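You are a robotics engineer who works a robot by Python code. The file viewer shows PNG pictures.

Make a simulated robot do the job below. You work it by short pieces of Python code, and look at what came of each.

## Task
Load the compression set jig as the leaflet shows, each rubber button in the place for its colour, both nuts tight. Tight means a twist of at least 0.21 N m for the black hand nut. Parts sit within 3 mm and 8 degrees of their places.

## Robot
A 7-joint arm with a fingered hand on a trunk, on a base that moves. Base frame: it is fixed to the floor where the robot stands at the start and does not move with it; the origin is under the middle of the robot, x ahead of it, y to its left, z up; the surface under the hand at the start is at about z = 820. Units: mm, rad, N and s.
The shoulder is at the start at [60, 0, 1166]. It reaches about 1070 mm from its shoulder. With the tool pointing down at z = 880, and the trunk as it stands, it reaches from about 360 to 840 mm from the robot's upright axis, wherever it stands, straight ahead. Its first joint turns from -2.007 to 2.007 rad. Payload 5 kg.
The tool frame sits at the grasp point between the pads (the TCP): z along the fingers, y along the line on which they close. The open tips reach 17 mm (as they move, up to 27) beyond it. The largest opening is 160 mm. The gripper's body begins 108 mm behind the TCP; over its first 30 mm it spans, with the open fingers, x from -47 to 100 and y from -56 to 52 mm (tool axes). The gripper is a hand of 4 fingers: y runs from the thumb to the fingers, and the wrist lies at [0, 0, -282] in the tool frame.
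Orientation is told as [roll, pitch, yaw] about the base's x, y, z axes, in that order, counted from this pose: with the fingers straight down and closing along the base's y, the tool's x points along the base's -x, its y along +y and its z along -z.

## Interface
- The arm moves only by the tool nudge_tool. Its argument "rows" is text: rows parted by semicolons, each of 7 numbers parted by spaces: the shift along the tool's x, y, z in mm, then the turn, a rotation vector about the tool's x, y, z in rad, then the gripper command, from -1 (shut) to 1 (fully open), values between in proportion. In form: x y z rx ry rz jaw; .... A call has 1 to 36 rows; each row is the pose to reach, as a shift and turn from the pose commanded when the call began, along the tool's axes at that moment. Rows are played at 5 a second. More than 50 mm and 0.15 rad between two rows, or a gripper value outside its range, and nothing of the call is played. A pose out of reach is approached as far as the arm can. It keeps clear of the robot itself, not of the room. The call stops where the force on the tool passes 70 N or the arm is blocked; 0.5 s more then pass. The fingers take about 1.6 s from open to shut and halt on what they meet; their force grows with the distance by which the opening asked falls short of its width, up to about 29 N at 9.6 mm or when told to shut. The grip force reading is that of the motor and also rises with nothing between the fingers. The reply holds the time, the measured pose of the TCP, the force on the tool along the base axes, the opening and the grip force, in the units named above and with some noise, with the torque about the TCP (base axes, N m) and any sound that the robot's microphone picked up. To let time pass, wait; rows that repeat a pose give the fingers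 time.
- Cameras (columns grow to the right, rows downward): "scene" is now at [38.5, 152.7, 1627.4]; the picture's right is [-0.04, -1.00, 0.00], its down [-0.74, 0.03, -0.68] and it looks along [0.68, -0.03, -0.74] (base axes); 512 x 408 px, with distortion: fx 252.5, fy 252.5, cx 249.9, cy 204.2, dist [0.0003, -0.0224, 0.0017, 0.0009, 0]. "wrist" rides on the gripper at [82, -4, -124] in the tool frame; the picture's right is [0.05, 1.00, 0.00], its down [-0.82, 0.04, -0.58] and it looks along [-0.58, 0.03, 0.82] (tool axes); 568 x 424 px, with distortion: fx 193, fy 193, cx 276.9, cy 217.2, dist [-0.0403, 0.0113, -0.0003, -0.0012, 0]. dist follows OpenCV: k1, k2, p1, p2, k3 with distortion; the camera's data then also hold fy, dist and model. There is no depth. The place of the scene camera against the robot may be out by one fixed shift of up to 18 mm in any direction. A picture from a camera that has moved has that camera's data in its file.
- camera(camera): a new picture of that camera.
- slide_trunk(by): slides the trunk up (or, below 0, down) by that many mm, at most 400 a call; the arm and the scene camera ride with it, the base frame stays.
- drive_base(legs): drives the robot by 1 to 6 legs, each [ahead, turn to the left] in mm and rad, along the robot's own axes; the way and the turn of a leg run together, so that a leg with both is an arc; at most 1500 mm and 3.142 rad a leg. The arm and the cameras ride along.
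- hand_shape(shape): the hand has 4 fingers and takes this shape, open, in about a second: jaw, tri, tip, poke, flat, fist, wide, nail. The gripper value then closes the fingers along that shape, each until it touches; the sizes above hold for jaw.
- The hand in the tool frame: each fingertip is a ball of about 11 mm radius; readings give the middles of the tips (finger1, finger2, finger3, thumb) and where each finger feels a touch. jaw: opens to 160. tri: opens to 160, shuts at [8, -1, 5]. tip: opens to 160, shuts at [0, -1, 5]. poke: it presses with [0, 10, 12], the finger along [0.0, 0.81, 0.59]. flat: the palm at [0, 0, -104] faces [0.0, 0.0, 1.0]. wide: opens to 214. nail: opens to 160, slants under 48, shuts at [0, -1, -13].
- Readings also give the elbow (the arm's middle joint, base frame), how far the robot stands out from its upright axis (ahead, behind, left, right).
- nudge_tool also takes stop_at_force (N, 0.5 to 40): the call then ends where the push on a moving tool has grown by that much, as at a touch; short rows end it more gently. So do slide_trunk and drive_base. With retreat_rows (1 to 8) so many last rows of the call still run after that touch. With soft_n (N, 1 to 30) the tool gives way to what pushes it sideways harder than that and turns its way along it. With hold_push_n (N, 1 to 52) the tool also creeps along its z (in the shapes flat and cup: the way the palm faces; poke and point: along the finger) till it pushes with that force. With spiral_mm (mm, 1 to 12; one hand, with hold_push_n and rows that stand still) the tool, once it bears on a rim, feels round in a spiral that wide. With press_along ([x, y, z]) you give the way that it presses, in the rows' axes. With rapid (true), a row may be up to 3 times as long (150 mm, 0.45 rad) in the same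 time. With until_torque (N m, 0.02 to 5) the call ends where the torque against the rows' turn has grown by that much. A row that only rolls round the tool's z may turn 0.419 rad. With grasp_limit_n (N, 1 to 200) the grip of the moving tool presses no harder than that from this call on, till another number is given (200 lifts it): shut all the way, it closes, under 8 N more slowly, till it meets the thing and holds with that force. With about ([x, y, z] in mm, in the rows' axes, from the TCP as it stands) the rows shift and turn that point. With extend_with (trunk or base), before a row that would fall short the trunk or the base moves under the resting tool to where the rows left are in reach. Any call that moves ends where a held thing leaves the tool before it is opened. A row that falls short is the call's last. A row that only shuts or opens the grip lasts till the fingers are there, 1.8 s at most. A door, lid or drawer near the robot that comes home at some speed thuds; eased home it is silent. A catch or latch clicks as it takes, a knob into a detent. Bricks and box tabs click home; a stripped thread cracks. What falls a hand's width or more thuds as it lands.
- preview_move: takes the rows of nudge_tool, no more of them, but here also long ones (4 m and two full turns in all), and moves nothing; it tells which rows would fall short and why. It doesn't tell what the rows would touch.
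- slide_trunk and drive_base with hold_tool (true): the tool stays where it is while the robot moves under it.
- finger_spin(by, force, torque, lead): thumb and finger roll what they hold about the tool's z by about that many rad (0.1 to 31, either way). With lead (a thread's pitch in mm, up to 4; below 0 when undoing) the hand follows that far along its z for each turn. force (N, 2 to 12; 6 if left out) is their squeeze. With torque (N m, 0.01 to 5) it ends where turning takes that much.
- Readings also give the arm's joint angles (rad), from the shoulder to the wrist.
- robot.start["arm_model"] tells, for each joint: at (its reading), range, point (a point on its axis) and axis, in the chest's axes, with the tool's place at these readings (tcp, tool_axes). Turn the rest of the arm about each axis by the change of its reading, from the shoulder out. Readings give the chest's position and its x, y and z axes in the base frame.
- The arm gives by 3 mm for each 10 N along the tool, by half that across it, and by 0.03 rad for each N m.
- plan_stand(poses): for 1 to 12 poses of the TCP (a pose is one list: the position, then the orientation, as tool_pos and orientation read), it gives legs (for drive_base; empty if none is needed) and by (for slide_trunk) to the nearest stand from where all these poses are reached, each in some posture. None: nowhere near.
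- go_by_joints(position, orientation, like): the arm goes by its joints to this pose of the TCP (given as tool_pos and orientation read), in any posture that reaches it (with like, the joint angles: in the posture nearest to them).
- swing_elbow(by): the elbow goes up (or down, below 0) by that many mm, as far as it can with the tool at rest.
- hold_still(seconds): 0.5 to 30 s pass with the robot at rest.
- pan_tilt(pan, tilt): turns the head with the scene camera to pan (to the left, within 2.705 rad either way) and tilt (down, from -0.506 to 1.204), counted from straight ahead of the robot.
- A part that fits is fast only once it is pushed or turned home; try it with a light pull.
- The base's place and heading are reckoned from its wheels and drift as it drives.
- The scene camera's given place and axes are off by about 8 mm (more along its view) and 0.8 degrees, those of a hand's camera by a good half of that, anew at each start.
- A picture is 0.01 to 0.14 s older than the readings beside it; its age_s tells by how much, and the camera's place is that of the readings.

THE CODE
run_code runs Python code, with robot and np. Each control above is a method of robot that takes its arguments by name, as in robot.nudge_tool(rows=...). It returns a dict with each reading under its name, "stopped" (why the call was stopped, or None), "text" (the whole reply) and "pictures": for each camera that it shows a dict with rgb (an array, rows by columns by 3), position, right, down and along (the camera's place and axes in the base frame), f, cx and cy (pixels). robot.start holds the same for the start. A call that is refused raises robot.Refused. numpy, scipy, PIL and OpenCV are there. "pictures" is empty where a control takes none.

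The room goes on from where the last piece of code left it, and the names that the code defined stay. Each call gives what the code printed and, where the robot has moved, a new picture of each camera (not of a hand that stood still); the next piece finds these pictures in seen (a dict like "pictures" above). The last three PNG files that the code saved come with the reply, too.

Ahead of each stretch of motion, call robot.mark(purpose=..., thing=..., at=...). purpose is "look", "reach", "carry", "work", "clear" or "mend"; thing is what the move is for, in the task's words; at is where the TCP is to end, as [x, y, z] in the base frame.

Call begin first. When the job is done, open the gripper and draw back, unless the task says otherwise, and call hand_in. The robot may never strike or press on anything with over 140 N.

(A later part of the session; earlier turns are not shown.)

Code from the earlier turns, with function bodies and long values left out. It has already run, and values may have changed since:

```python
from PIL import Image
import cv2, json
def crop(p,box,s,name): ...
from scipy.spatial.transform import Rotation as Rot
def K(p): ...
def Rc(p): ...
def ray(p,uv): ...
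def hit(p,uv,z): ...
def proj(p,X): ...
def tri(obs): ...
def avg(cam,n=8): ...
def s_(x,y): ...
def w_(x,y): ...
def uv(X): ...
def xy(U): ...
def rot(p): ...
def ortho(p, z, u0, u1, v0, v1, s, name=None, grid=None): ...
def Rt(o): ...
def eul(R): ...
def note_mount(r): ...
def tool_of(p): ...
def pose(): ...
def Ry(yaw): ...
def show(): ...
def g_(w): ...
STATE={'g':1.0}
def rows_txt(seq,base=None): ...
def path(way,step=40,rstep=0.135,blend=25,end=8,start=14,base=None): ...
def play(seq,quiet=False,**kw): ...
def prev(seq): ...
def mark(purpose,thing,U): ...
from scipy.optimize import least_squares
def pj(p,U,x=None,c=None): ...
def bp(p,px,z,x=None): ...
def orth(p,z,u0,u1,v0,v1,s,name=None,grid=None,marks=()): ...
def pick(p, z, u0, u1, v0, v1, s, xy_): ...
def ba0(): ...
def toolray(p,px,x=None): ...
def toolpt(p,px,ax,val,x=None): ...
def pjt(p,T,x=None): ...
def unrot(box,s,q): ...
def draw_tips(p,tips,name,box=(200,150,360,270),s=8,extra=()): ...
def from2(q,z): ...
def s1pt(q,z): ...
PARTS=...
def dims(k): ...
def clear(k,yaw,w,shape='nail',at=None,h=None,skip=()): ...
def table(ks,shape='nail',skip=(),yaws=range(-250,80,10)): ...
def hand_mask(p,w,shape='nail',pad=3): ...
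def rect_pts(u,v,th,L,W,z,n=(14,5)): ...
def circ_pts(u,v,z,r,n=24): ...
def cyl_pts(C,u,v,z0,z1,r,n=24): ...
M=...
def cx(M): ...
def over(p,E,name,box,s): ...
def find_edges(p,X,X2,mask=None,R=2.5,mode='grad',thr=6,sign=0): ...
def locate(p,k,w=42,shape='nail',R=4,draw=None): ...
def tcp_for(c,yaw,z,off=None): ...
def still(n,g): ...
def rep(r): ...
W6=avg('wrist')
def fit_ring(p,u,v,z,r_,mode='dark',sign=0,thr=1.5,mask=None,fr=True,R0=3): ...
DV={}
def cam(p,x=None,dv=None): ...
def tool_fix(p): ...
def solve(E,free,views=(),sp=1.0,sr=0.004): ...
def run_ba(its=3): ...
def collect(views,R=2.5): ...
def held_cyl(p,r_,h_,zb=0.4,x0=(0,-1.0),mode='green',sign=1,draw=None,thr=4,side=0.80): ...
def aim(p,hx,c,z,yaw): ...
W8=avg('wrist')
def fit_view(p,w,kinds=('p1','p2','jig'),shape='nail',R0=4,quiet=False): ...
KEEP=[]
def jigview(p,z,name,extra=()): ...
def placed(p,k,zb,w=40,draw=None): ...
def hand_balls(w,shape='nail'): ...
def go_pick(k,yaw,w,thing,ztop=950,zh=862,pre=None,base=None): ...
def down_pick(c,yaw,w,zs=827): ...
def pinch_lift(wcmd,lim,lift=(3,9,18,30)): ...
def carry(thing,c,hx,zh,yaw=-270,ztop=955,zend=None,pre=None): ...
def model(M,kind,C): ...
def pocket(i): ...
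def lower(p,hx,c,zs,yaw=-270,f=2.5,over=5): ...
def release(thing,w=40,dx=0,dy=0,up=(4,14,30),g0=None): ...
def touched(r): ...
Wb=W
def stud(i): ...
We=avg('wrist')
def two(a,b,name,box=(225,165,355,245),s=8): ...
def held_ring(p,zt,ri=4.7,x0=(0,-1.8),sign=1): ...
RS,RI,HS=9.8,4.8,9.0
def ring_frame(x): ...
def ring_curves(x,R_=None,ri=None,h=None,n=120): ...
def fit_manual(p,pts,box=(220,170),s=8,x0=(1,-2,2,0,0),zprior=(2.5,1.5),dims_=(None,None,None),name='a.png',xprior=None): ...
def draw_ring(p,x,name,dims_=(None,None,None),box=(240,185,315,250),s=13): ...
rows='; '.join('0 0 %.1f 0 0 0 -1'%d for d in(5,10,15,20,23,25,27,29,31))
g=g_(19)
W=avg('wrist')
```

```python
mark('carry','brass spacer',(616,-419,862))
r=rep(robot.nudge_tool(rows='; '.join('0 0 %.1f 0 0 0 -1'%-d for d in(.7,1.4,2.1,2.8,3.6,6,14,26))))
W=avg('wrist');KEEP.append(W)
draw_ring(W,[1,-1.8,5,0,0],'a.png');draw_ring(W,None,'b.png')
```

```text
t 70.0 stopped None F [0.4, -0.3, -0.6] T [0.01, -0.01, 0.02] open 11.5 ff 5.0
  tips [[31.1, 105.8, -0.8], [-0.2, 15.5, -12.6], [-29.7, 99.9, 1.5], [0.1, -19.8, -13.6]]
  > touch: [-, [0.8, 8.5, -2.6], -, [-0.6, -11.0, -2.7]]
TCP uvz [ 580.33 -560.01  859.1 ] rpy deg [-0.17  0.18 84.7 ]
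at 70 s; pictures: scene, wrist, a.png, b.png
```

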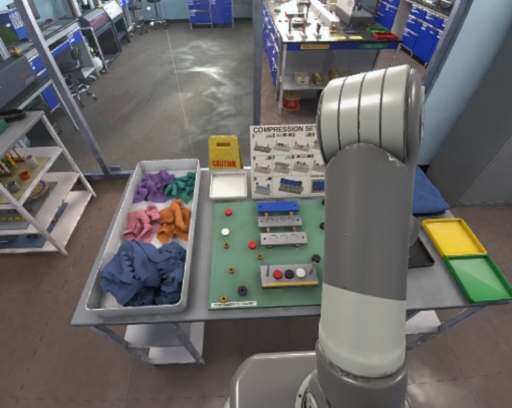

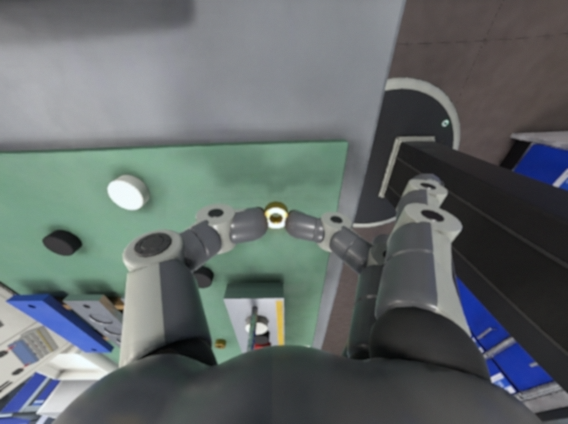

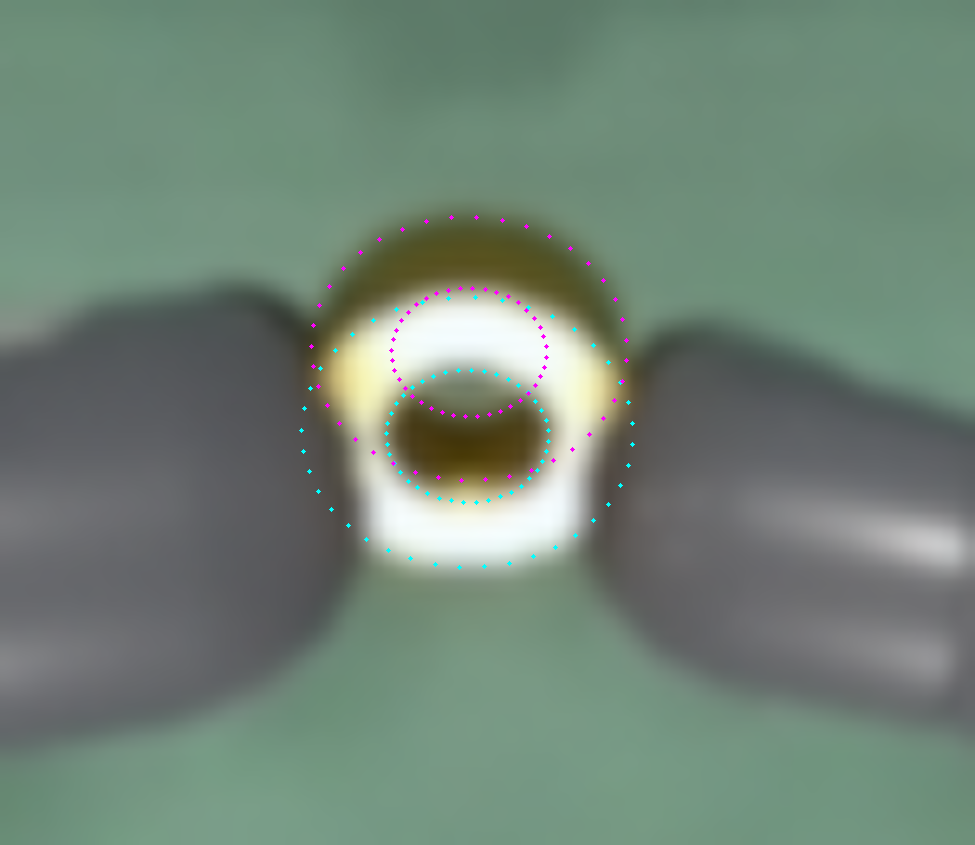

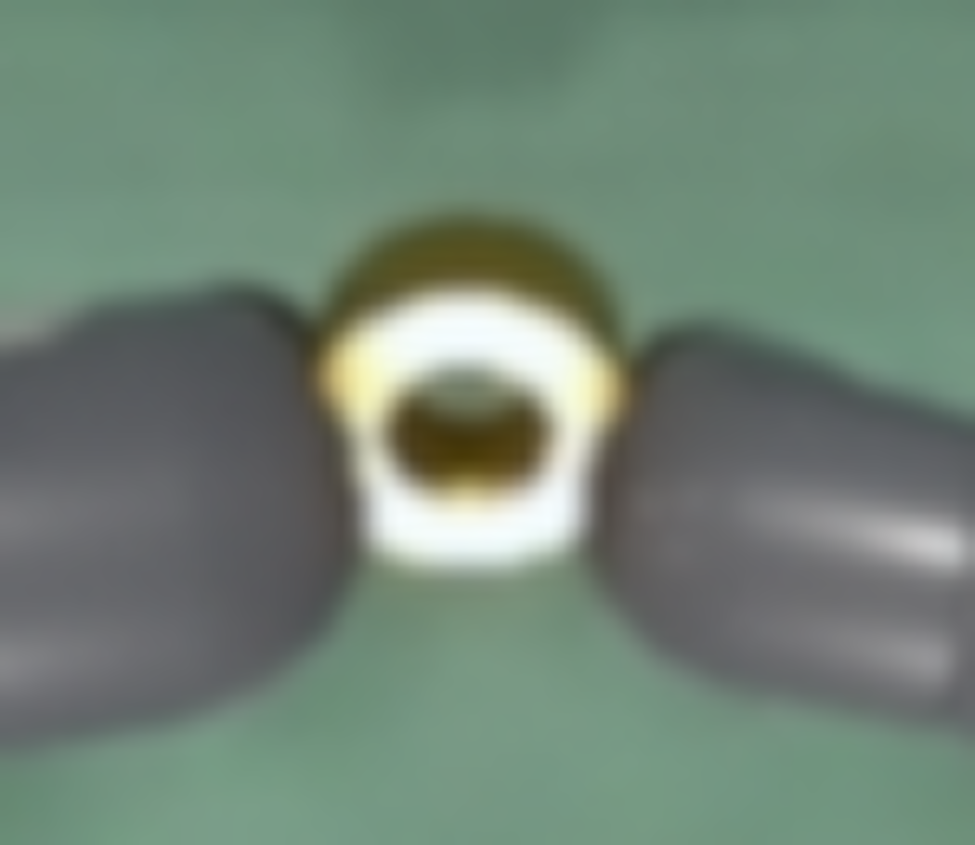

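```python
PARTS.pop('sp6')
hx=np.array([1.1,-1.8,5.0]);ZT=928.7
TIP=[np.array([617.3,-278.9]),np.array([616.05,-418.95])]
W=carry('brass spacer',TIP[1],hx,ZT+hx[2]+9,ztop=955,zend=860)
fit_view(W,14,R0=4)
Pu,Ru=tool_fix(W);print('spacer',Pu+Ru@hx,'tip',TIP[1])
def stud_view(p,i,x,name,dims_=(None,None,None),box=(235,150,325,250),s=10):
    im=cv2.resize(p['rgb'][box[1]:box[3],box[0]:box[2]],None,fx=s,fy=s,interpolation=cv2.INTER_CUBIC)
    def dot(a,c): cv2.circle(im,(int((a[0]-box[0]+.5)*s),int((a[1]-box[1]+.5)*s)),1,c,-1)
    if x is not None:
        for k,c in ring_curves(x,*dims_,n=40).items():
            for a in pjt(p,c): dot(a,(0,255,255) if k[0]=='t' else (255,0,255))
    for z in np.arange(M['zj'],ZT,2):
        for d in(-1,1):
            for a in pj(p,[TIP[i][0]+d*(3.4 if z>ZT-17 else 3),TIP[i][1],z]): dot(a,(255,0,0))
    for z,rr in((M['zj'],3),(ZT,2.6)):
        for a in pj(p,circ_pts(*TIP[i],z,rr,20)[0]): dot(a,(255,0,0))
    Image.fromarray(im).save(name)
stud_view(W,1,[*hx,0,0],'a.png');jigview(W,M['zj'],'b.png')
```

```text
rows 8 t 72.0 stopped None F [-0.7, -0.1, -0.8] T [0.03, 0.0, -0.01] open 11.4 ff 5.4
  tips [[31.1, 105.8, -0.8], [-0.2, 15.5, -12.6], [-29.7, 99.9, 1.5], [0.1, -19.8, -13.6]] q [-0.759, 0.386, -1.011, 2.347, 0.354, 0.766, 2.258]
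  > touch: [-, [-0.2, 7.9, -3.3], -, [-0.3, -12.0, -3.4]]
  > joints allow a turn about the tool's z of: [2.269, -6.283]
TCP uvz [ 616.55 -418.85  945.45] rpy deg [ 0.09 -0.19 90.16]
view [-0.06  0.27 -0.38] [-0.14  0.03 -0.12] [('p1', 21, 0.13), ('p2', 26, 0.15), ('jig', 18, 0.23)]
spacer [ 618.29 -419.67  940.06] tip [ 616.05 -418.95]
at 72 s; pictures: scene, wrist, a.png, b.png
```

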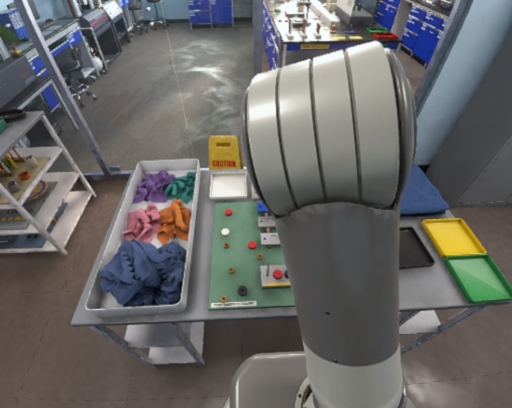

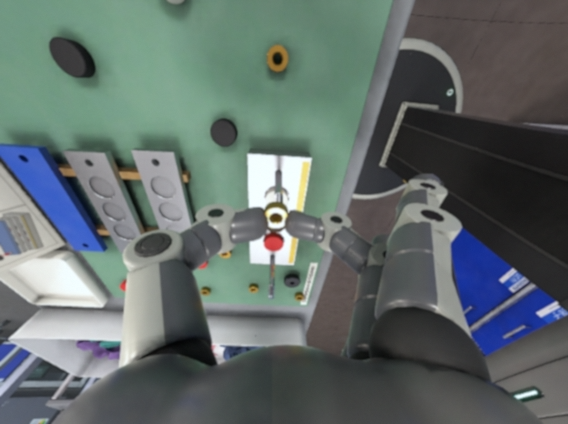

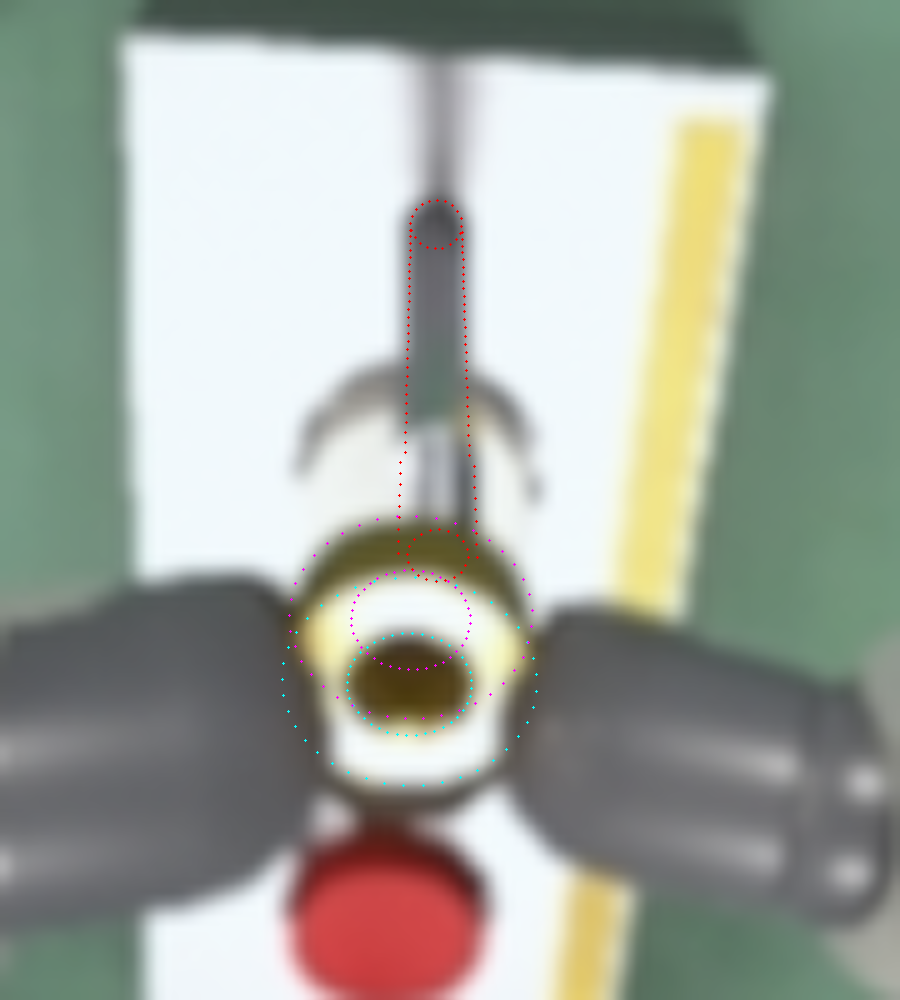

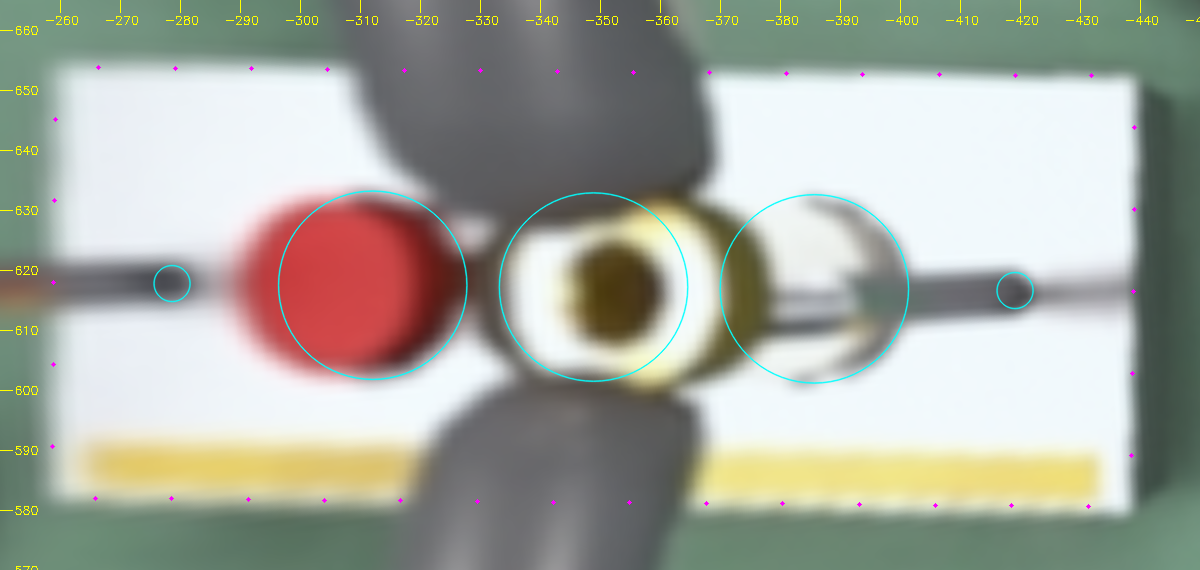

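```python
TIP[1]=np.array([616.2,-419.0])
def thread(p,hx,c,zbottom,yaw=-270,f=2.5):
    t=aim(p,hx,c,zbottom+hx[2],yaw);P=uv(tool_of(p)[0]);print('shift',t-P)
    R=Ry(yaw);zt=ZT+hx[2]-DV[id(p)][2]
    zs=[P[2]-2,(P[2]-2+zt+2)/2,zt+2,zt-1,zt-4,zt-8]+list(np.arange(zt-13,t[2]+4,-5))+[t[2]+2,t[2]-.5,t[2]-3,t[2]-5]
    seq=[(xy(np.array([t[0],t[1],z])),R,STATE['g']) for z in zs]
    r=play(seq,stop_at_force=f);q=avg('wrist');KEEP.append(q);return q
W=thread(W,hx,TIP[1],M['zj'])
fit_view(W,14,R0=4)
Pu,Ru=tool_fix(W);print('spacer',Pu+Ru@hx,'tip',TIP[1])
crop(rot(W),(210,90,370,260),6,'a.png')
```

```text
shift [ -2.1    0.68 -85.49]
rows 22 t 76.1 stopped stopped in row 18: the force on the tool changed by as much as was asked; the commanded pose now lies on the row's line, as far along as the tool got F [0.8, -0.1, -0.9] T [-0.03, -0.01, -0.01] open 9.6 ff 4.4
  tips [[31.1, 105.8, -0.8], [0.5, 14.6, -10.3], [-29.4, 99.4, 2.2], [-0.4, -18.7, -14.4]] q [-0.531, 0.532, -0.756, 2.368, 0.656, 0.59, 2.087]
  > touch: [-, [0.1, 7.9, -2.6], -, [1.2, -10.8, -2.1]]
  > joints allow a turn about the tool's z of: [1.92, -6.283]
  > stopped in row 18: the force on the tool changed by as much as was asked; the commanded pose now lies on the row's line, as far along as the tool got
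TCP uvz [ 613.61 -419.19  872.73] rpy deg [ 0.09 -0.25 90.11]
view [0.35 1.26 0.65] [-0.07 -0.04 -0.04] [('p1', 15, 0.1), ('p2', 22, 0.17), ('jig', 17, 0.19)]
spacer [ 615.76 -419.02  868.38] tip [ 616.2 -419. ]
at 76 s; pictures: scene, wrist, a.png
```

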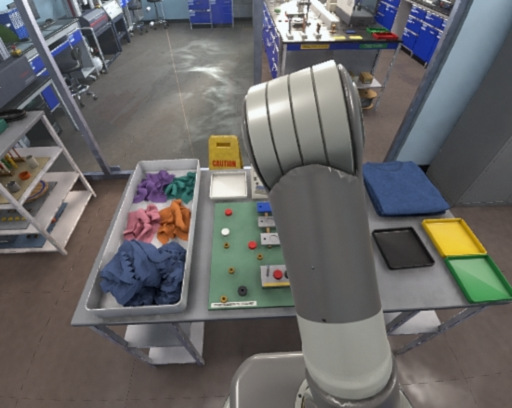

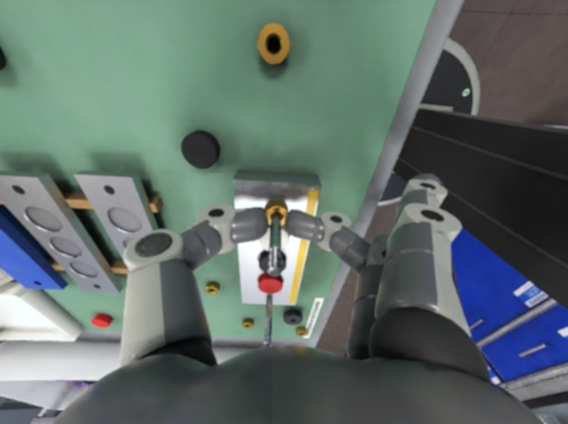

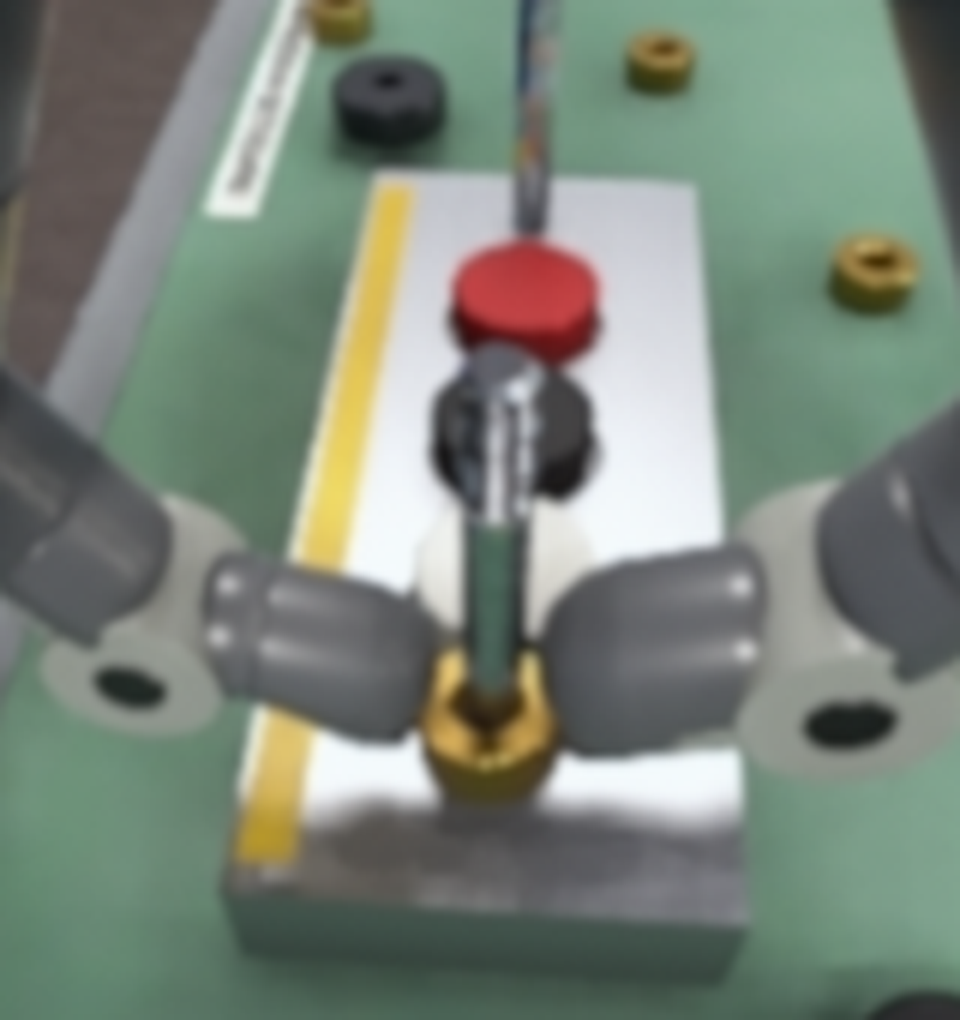

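```python
r=rep(robot.nudge_tool(rows='; '.join('0 -0.3 %.1f 0 0 0 -1'%d for d in(4,8,11,13,15)),stop_at_force=3.5))
Wq=avg('wrist');KEEP.append(Wq)
W=release('brass spacer',w=30,up=(5,18,45,80))
two(Wq,W,'a.png',box=(225,150,355,270),s=5)
```

```text
t 77.6 stopped stopped in row 5: the force on the tool changed by as much as was asked; the commanded pose now lies on the row's line, as far along as the tool got F [-0.2, -0.2, 0.5] T [-0.04, 0.0, 0.01] open 10.7 ff 4.9
  tips [[31.1, 105.8, -0.8], [0.5, 14.6, -10.3], [-29.4, 99.4, 2.2], [-0.4, -18.7, -14.4]]
  > touch: [-, [0.3, 8.0, -2.9], -, [1.1, -11.7, -2.8]]
TCP uvz [ 613.15 -418.82  863.34] rpy deg [-0.   -0.32 90.16]
t 80.1 stopped None F [0.7, 0.2, -0.8] T [0.0, 0.01, 0.01] open 29.6 ff 0.1
  tips [[29.6, 124.8, -15.0], [-0.5, 26.0, -10.9], [-30.6, 123.8, -13.2], [0.6, -28.1, -14.3]]
TCP uvz [ 612.58 -416.65  943.1 ] rpy deg [-0.08 -0.23 90.17]
at 80 s; pictures: scene, wrist, a.png
```

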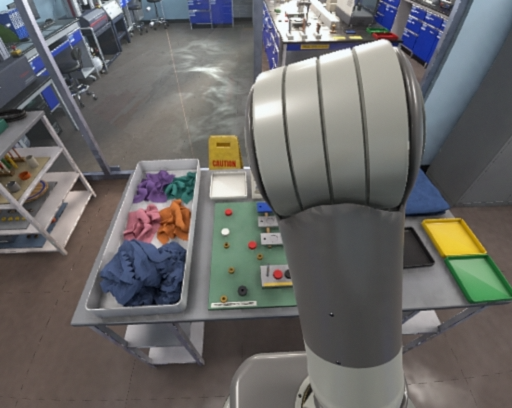

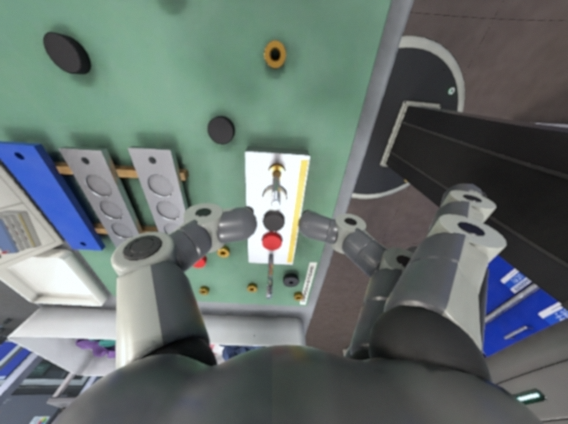

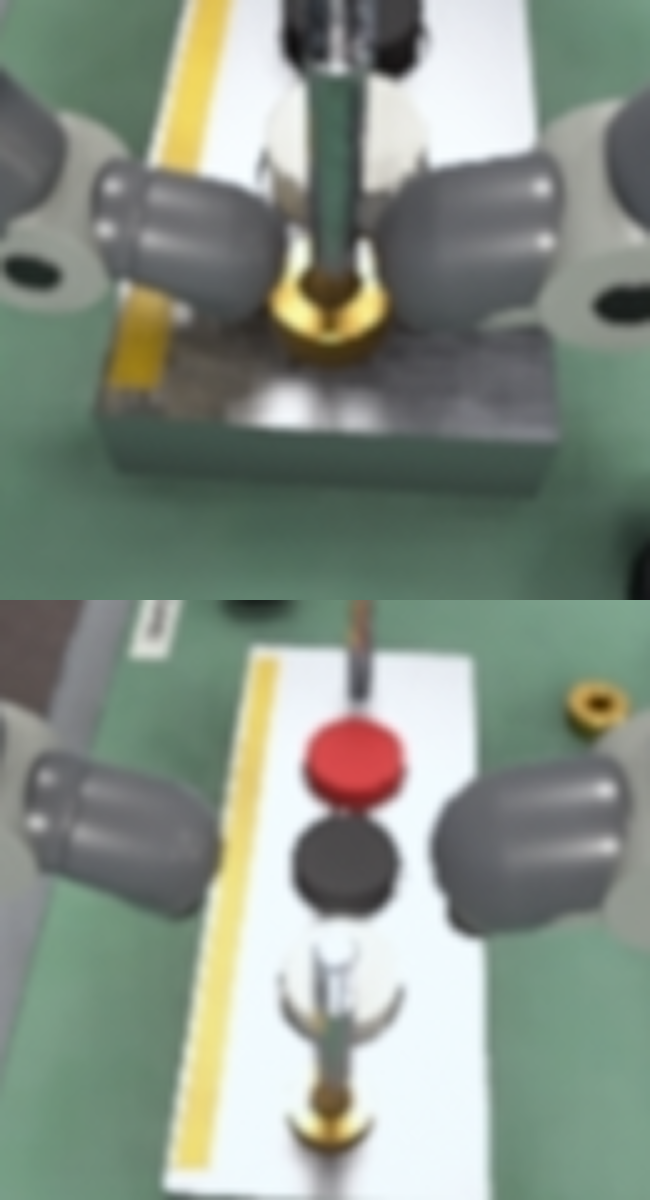

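```python
fit_view(W,30,R0=4)
PARTS['sp1']=[556.5,-138.5]
W=go_pick('sp1',-252,31,'brass spacer',zh=858,ztop=945)
M['sp1u'],M['sp1v']=PARTS['sp1']
c=locate(W,'sp1',31,draw='a.png')
def ring_on_mat(p,c):
    i_=fit_ring(p,*c,M['zm']+M['hs'],4.7,'lum',1,4,R0=2.5);print('hole',i_);return i_[0][:2]
c2=ring_on_mat(W,c)
```

```text
view [1.01 0.93 0.8 ] [-0.17 -0.02 -0.21] [('p1', 21, 0.13), ('p2', 24, 0.14), ('jig', 17, 0.19)]
rows 11 t 82.7 stopped None F [-0.2, -0.2, 0.4] T [0.03, -0.01, 0.0] open 29.6 ff 0.1
  tips [[29.6, 124.8, -15.0], [-0.5, 26.0, -10.9], [-30.6, 123.8, -13.2], [0.6, -28.1, -14.3]] q [-1.264, 0.574, -0.688, 2.346, 0.702, 0.552, 2.559]
  > joints allow a turn about the tool's z of: [1.222, -6.283]
TCP uvz [ 555.95 -139.49  856.78] rpy deg [ -0.04   0.14 107.63]
sp1 at 554.1 -137.3 was [556.5, -138.5] n 16 rms 0.66
hole (array([ 554.27, -138.19,    4.44]), 36, 0.24)
at 83 s; pictures: scene, wrist, a.png
```

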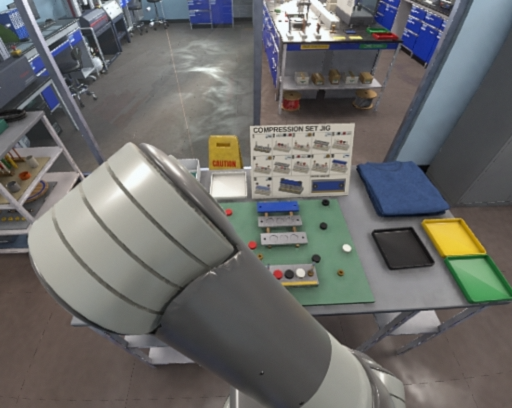

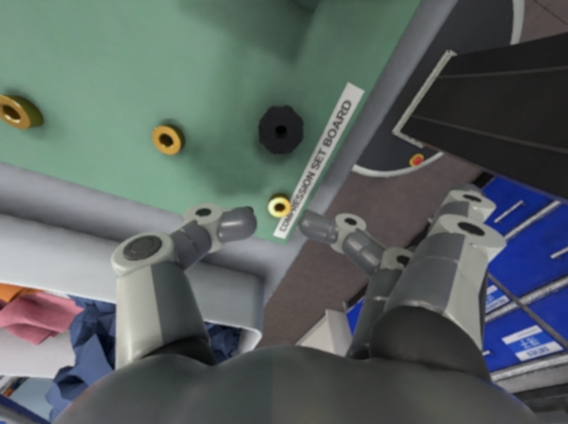

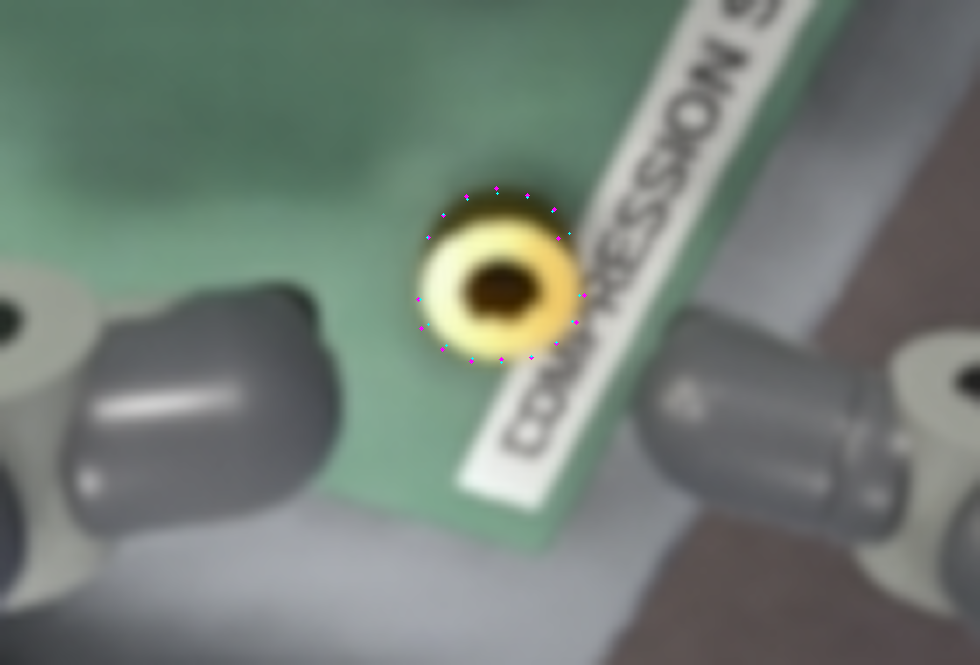

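```python
def pick_spacer(p,c,yaw,w,lim=4.5):
    P=uv(tool_of(p)[0]);t=tcp_for(c,yaw,835.0,(0,-1.8,0));R=Ry(yaw)
    seq=[(xy(np.array([t[0],t[1],z])),R,g_(w)) for z in(P[2]-5,P[2]-13,t[2]+4,t[2]+1,t[2])]
    seq+=[(xy(t),R,-1)]
    r=play(seq,grasp_limit_n=lim)
    q=avg('wrist',4);KEEP.append(q)
    return r,q
r,Wq=pick_spacer(W,(c+c2)/2,-252,30)
draw_ring(Wq,[0,-1.8,4,0,0],'a.png')
```

```text
rows 6 t 85.3 stopped None F [-0.6, -0.5, 2.6] T [-0.04, 0.01, -0.01] open 14.5 ff 4.3
  tips [[29.6, 120.6, -11.5], [0.2, 15.2, -13.0], [-29.6, 115.8, -6.4], [0.3, -20.6, -15.1]] q [-1.204, 0.616, -0.611, 2.346, 0.794, 0.494, 2.503]
  > touch: [-, [-0.8, 8.3, -7.1], -, [1.0, -11.6, -6.9]]
  > joints allow a turn about the tool's z of: [1.047, -6.283]
TCP uvz [ 553.42 -139.02  835.14] rpy deg [  0.02   0.16 108.18]
at 85 s; pictures: scene, wrist, a.png
```

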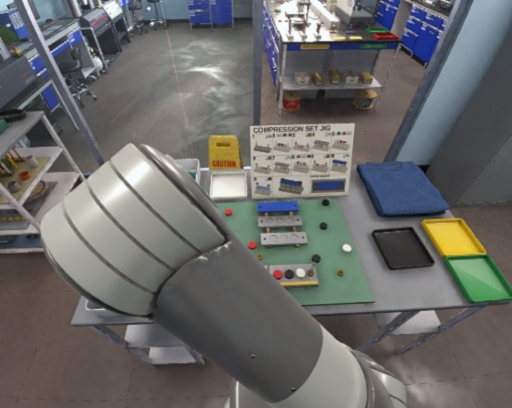

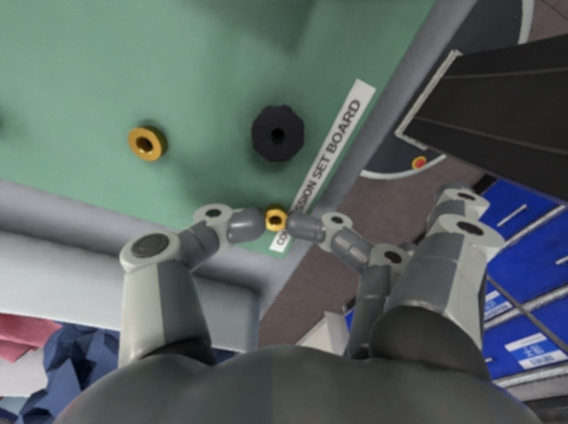

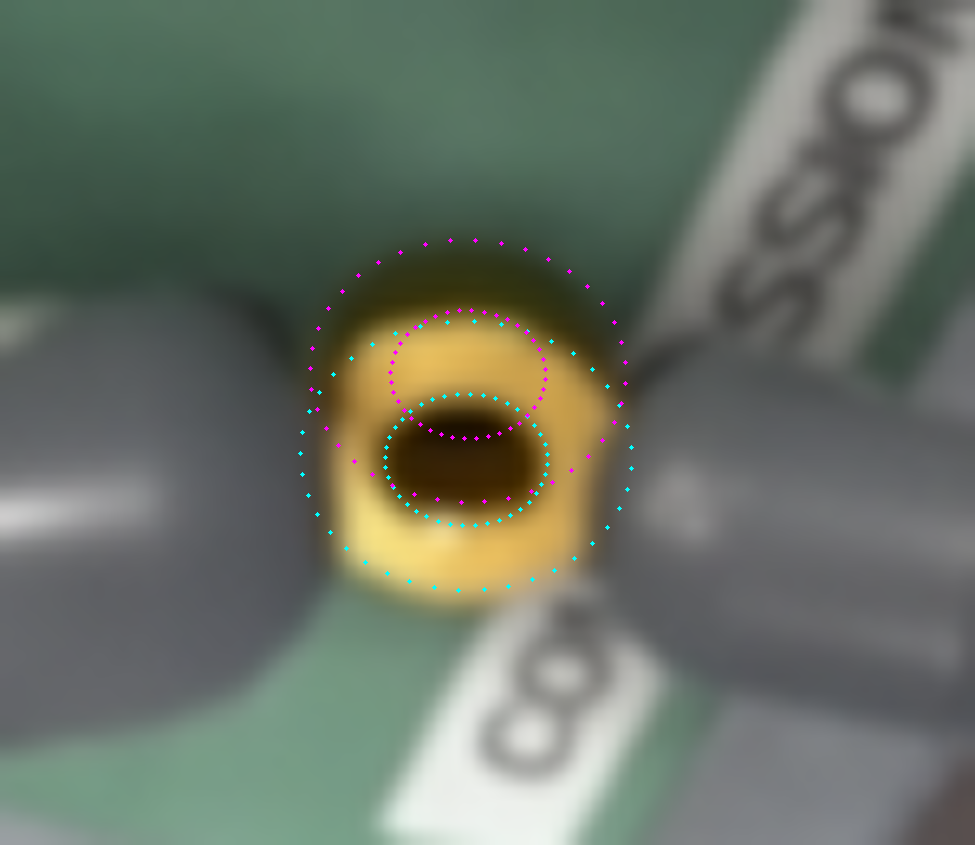

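```python
mark('carry','brass spacer',(616,-279,862))
def lift_spacer():
    r=rep(robot.nudge_tool(rows='; '.join('0 0 %.1f 0 0 0 -1'%-d for d in(.7,1.4,2.1,2.8,3.6,6,14,26))))
    q=avg('wrist',4);KEEP.append(q);return q
W=lift_spacer()
draw_ring(W,[0,-1.8,5,0,0],'a.png')
```

```text
t 87.3 stopped None F [-0.3, -0.8, -0.2] T [0.03, -0.01, -0.03] open 11.7 ff 4.4
  tips [[30.7, 103.1, 0.1], [0.0, 13.9, -11.6], [-30.0, 107.5, -1.6], [0.1, -20.6, -13.2]]
  > touch: [-, [-2.9, 7.5, -3.2], -, [1.2, -11.9, -3.1]]
TCP uvz [ 552.4  -138.63  860.84] rpy deg [ -0.09   0.09 108.21]
at 87 s; pictures: scene, wrist, a.png
```

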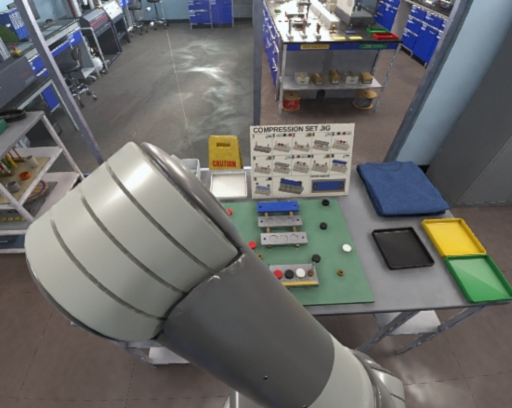

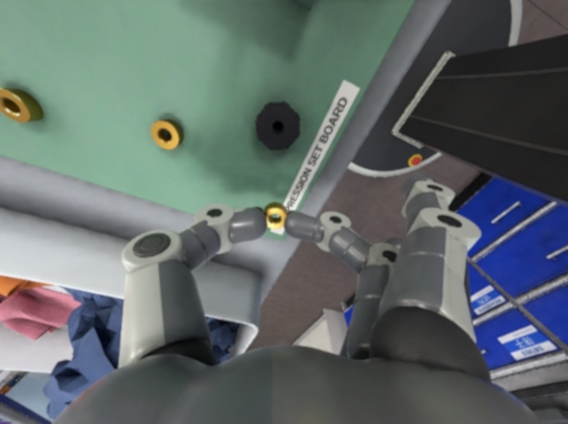

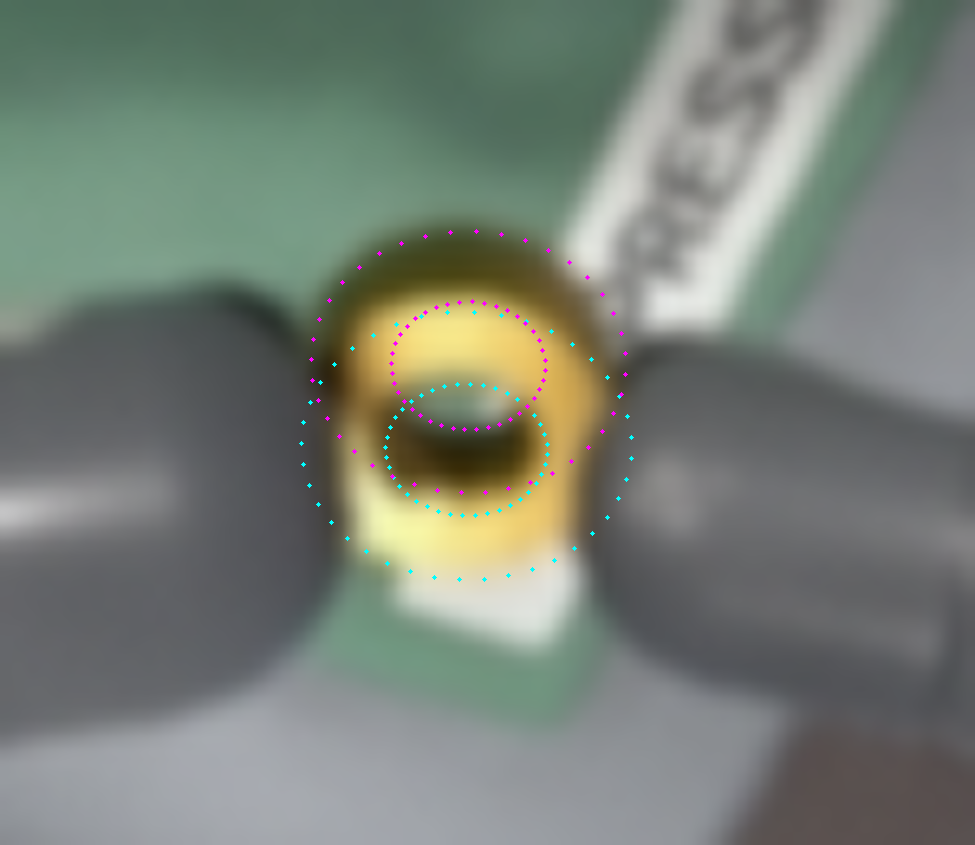

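```python
PARTS.pop('sp1')
hx=np.array([0.2,-2.3,5.5])
W=carry('brass spacer',TIP[0],hx,ZT+hx[2]+9,ztop=955,zend=860)
fit_view(W,14,R0=4)
Pu,Ru=tool_fix(W);print('spacer',Pu+Ru@hx,'tip',TIP[0])
stud_view(W,0,[*hx,0,0],'a.png')
```

```text
rows 8 t 89.3 stopped None F [0.3, -0.2, 0.3] T [0.07, 0.04, 0.01] open 11.6 ff 4.3
  tips [[29.3, 102.8, 1.7], [0.0, 13.9, -11.6], [-30.0, 107.5, -1.6], [0.1, -20.6, -13.2]] q [-1.162, 0.422, -1.044, 2.342, 0.405, 0.78, 2.588]
  > touch: [-, [-2.3, 6.9, -2.9], -, [0.8, -12.4, -2.0]]
  > joints allow a turn about the tool's z of: [1.745, -6.283]
TCP uvz [ 616.21 -279.01  943.63] rpy deg [ 0.06 -0.17 90.09]
view [ 0.22 -0.53 -1.23] [ 0.05 -0.02  0.2 ] [('p1', 29, 0.14), ('p2', 25, 0.14), ('jig', 16, 0.2)]
spacer [ 618.72 -279.71  936.9 ] tip [ 617.3 -278.9]
at 89 s; pictures: scene, wrist, a.png
```

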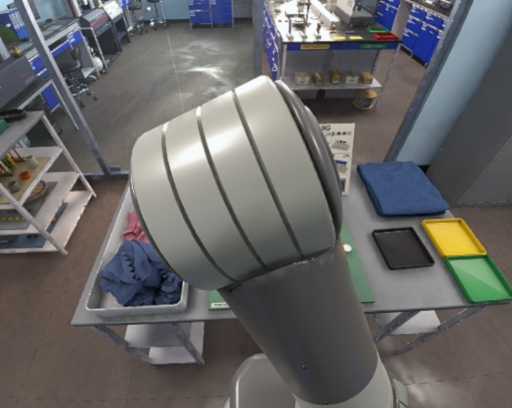

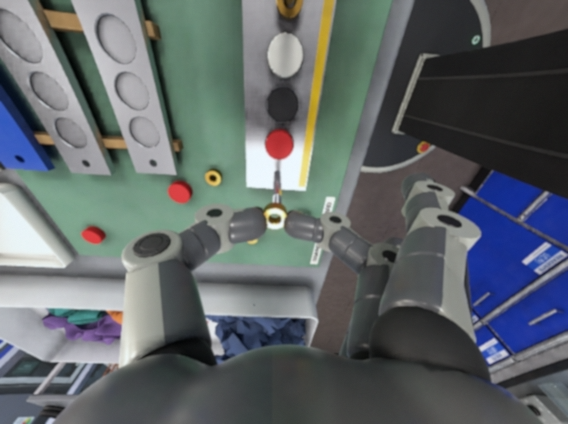

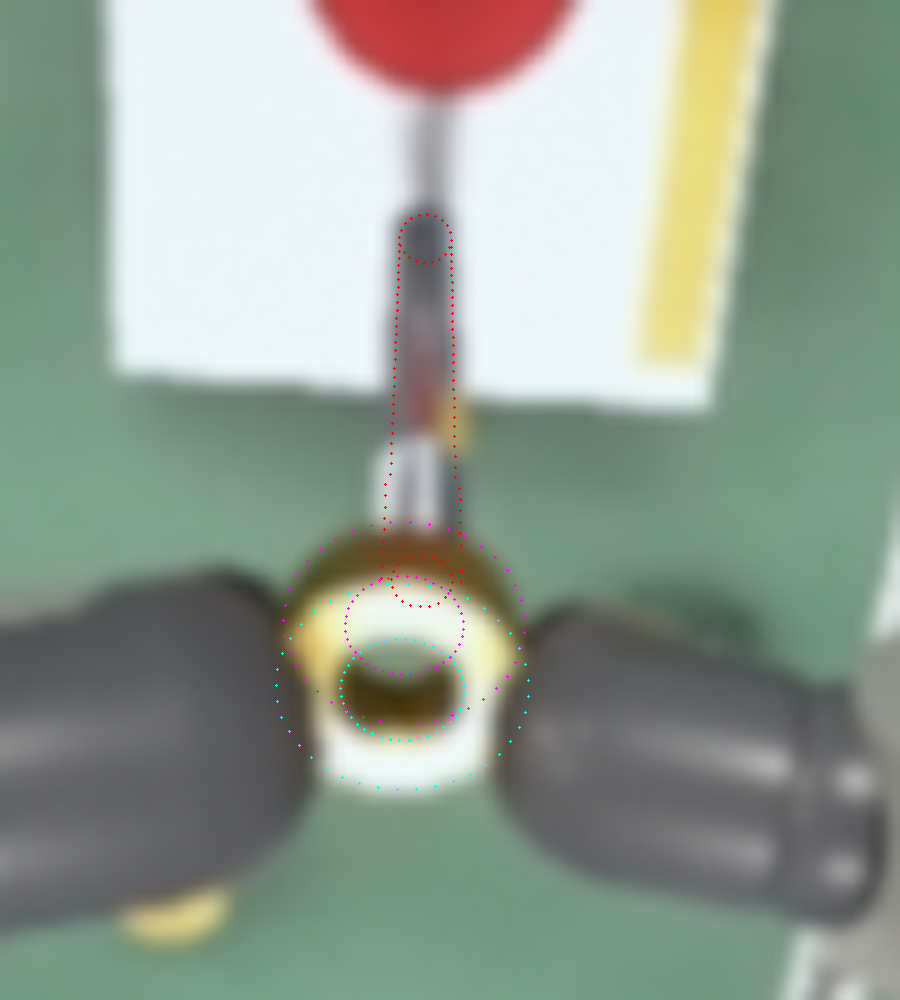

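```python
TIP[0]=np.array([617.55,-279.3])
W=thread(W,hx,TIP[0],M['zj'],f=3.5)
fit_view(W,14,R0=4)
Pu,Ru=tool_fix(W);b=Pu+Ru@hx;print('spacer',b,'tip',TIP[0])
Wq=W
if b[2]<M['zj']+6:
    W=release('brass spacer',w=30,up=(5,18,45,85))
two(Wq,W,'a.png',box=(225,150,355,290),s=5)
```

```text
shift [ -1.18   0.44 -82.33]
rows 22 t 94.0 stopped stopped in row 21: the force on the tool changed by as much as was asked; the commanded pose now lies on the row's line, as far along as the tool got F [0.4, 0.2, -0.1] T [-0.02, 0.0, 0.01] open 11.7 ff 4.5
  tips [[29.3, 102.8, 1.7], [0.2, 15.0, -12.6], [-30.0, 107.5, -1.6], [0.1, -19.1, -13.7]] q [-0.93, 0.588, -0.775, 2.356, 0.747, 0.6, 2.391]
  > touch: [-, [-0.1, 7.3, -3.0], -, [-0.4, -12.3, -2.9]]
  > joints allow a turn about the tool's z of: [1.571, -6.283]
  > stopped in row 21: the force on the tool changed by as much as was asked; the commanded pose now lies on the row's line, as far along as the tool got
TCP uvz [ 614.8  -278.26  863.06] rpy deg [-0.01 -0.06 90.21]
view [ 1.2  -0.16 -1.17] [ 0.09 -0.11  0.05] [('p1', 22, 0.14), ('p2', 8, 0.16), ('jig', 10, 0.46)]
spacer [ 618.31 -278.59  856.39] tip [ 617.55 -279.3 ]
t 96.3 stopped None F [0.6, -0.2, -0.6] T [0.04, 0.01, 0.03] open 30.6 ff 0.0
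  tips [[29.6, 120.0, -10.5], [0.3, 25.9, -12.1], [-30.1, 125.4, -14.5], [0.5, -27.7, -14.5]]
TCP uvz [ 615.66 -277.26  946.8 ] rpy deg [-0.07 -0.16 90.17]
at 96 s; pictures: scene, wrist, a.png
```

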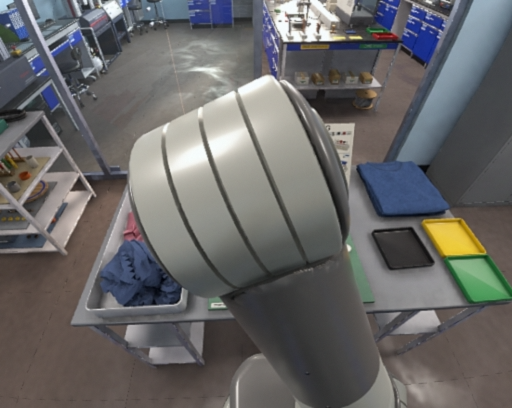

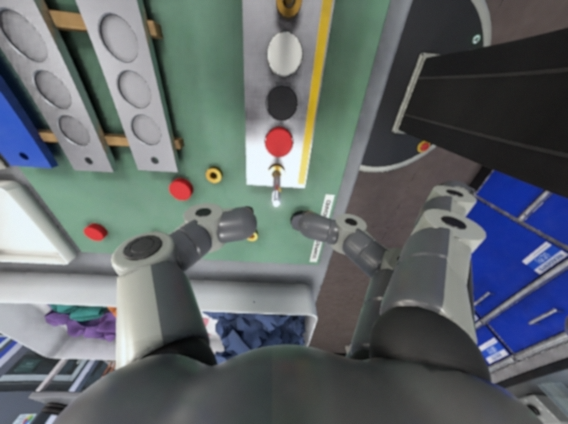

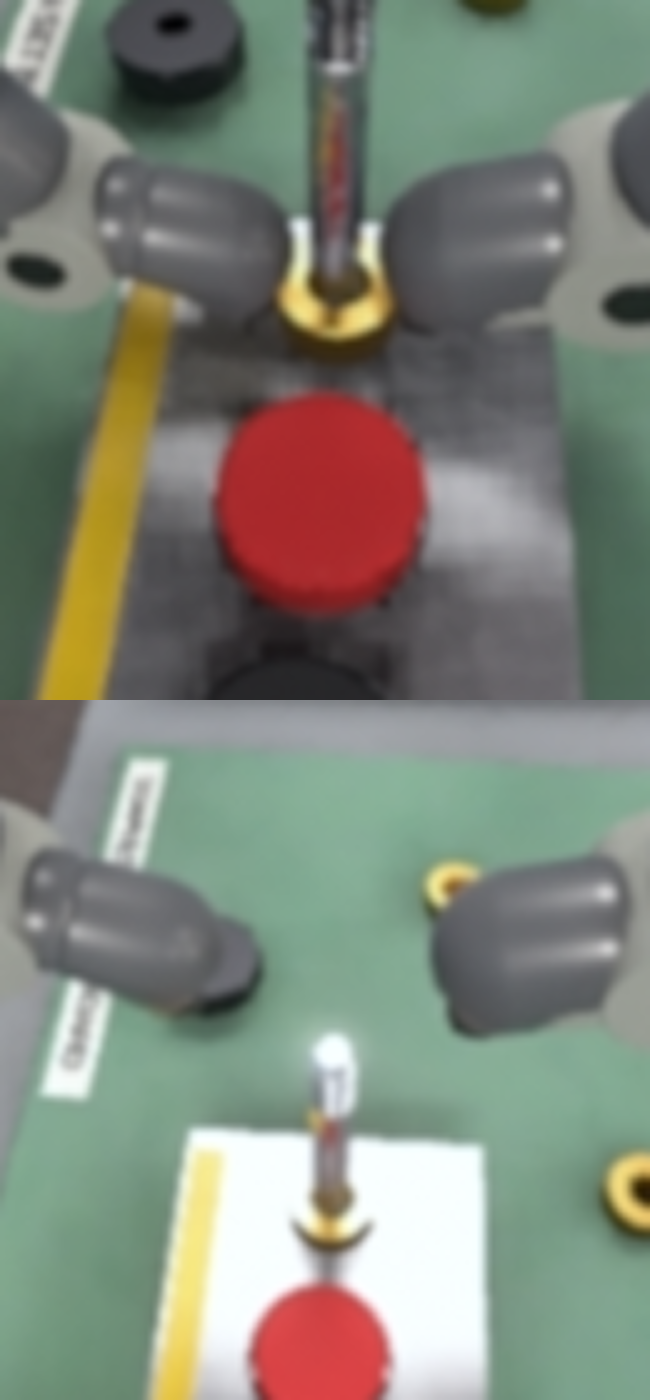

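```python
# side view: map the near face of plate 1 (a vertical plane) from W8
def side(p,u0,t,v0,v1,z0,z1,s,vc):
    vs=v1-(np.arange(int((v1-v0)*s))+.5)/s; zs=z1-(np.arange(int((z1-z0)*s))+.5)/s
    V,Z=np.meshgrid(vs,zs); m=pj(p,np.stack([u0+t*(V.ravel()-vc),V.ravel(),Z.ravel()],1)).reshape(*V.shape,2).astype('f4')
    im=cv2.remap(p['rgb'],m[...,0],m[...,1],cv2.INTER_CUBIC)
    for z in np.arange(np.ceil(z0/2)*2,z1,2):
        yy=int((z1-z)*s);cv2.line(im,(0,yy),(20 if z%10==0 else 8,yy),(255,255,0),1);cv2.line(im,(500,yy),(520 if z%10==0 else 508,yy),(255,255,0),1)
        if z%10==0: cv2.putText(im,str(int(z)),(22,yy+4),0,.4,(255,255,0))
    return im
a=side(W8,M['p1u']-M['Wp']/2,M['p1t'],-420,-260,822,862,7,M['p1v']);b=side(Wb,M['p1u']-M['Wp']/2,M['p1t'],-420,-260,822,862,7,M['p1v'])
c=side(Wb,M['p2u']-M['Wp']/2,M['p2t'],-420,-260,822,862,7,M['p2v'])
Image.fromarray(np.vstack([a,b,c])).save('a.png')
orth(W6,844,700,870,-450,-250,6,'b.png',10);
```

```text
at 96 s; pictures: a.png, b.png
```

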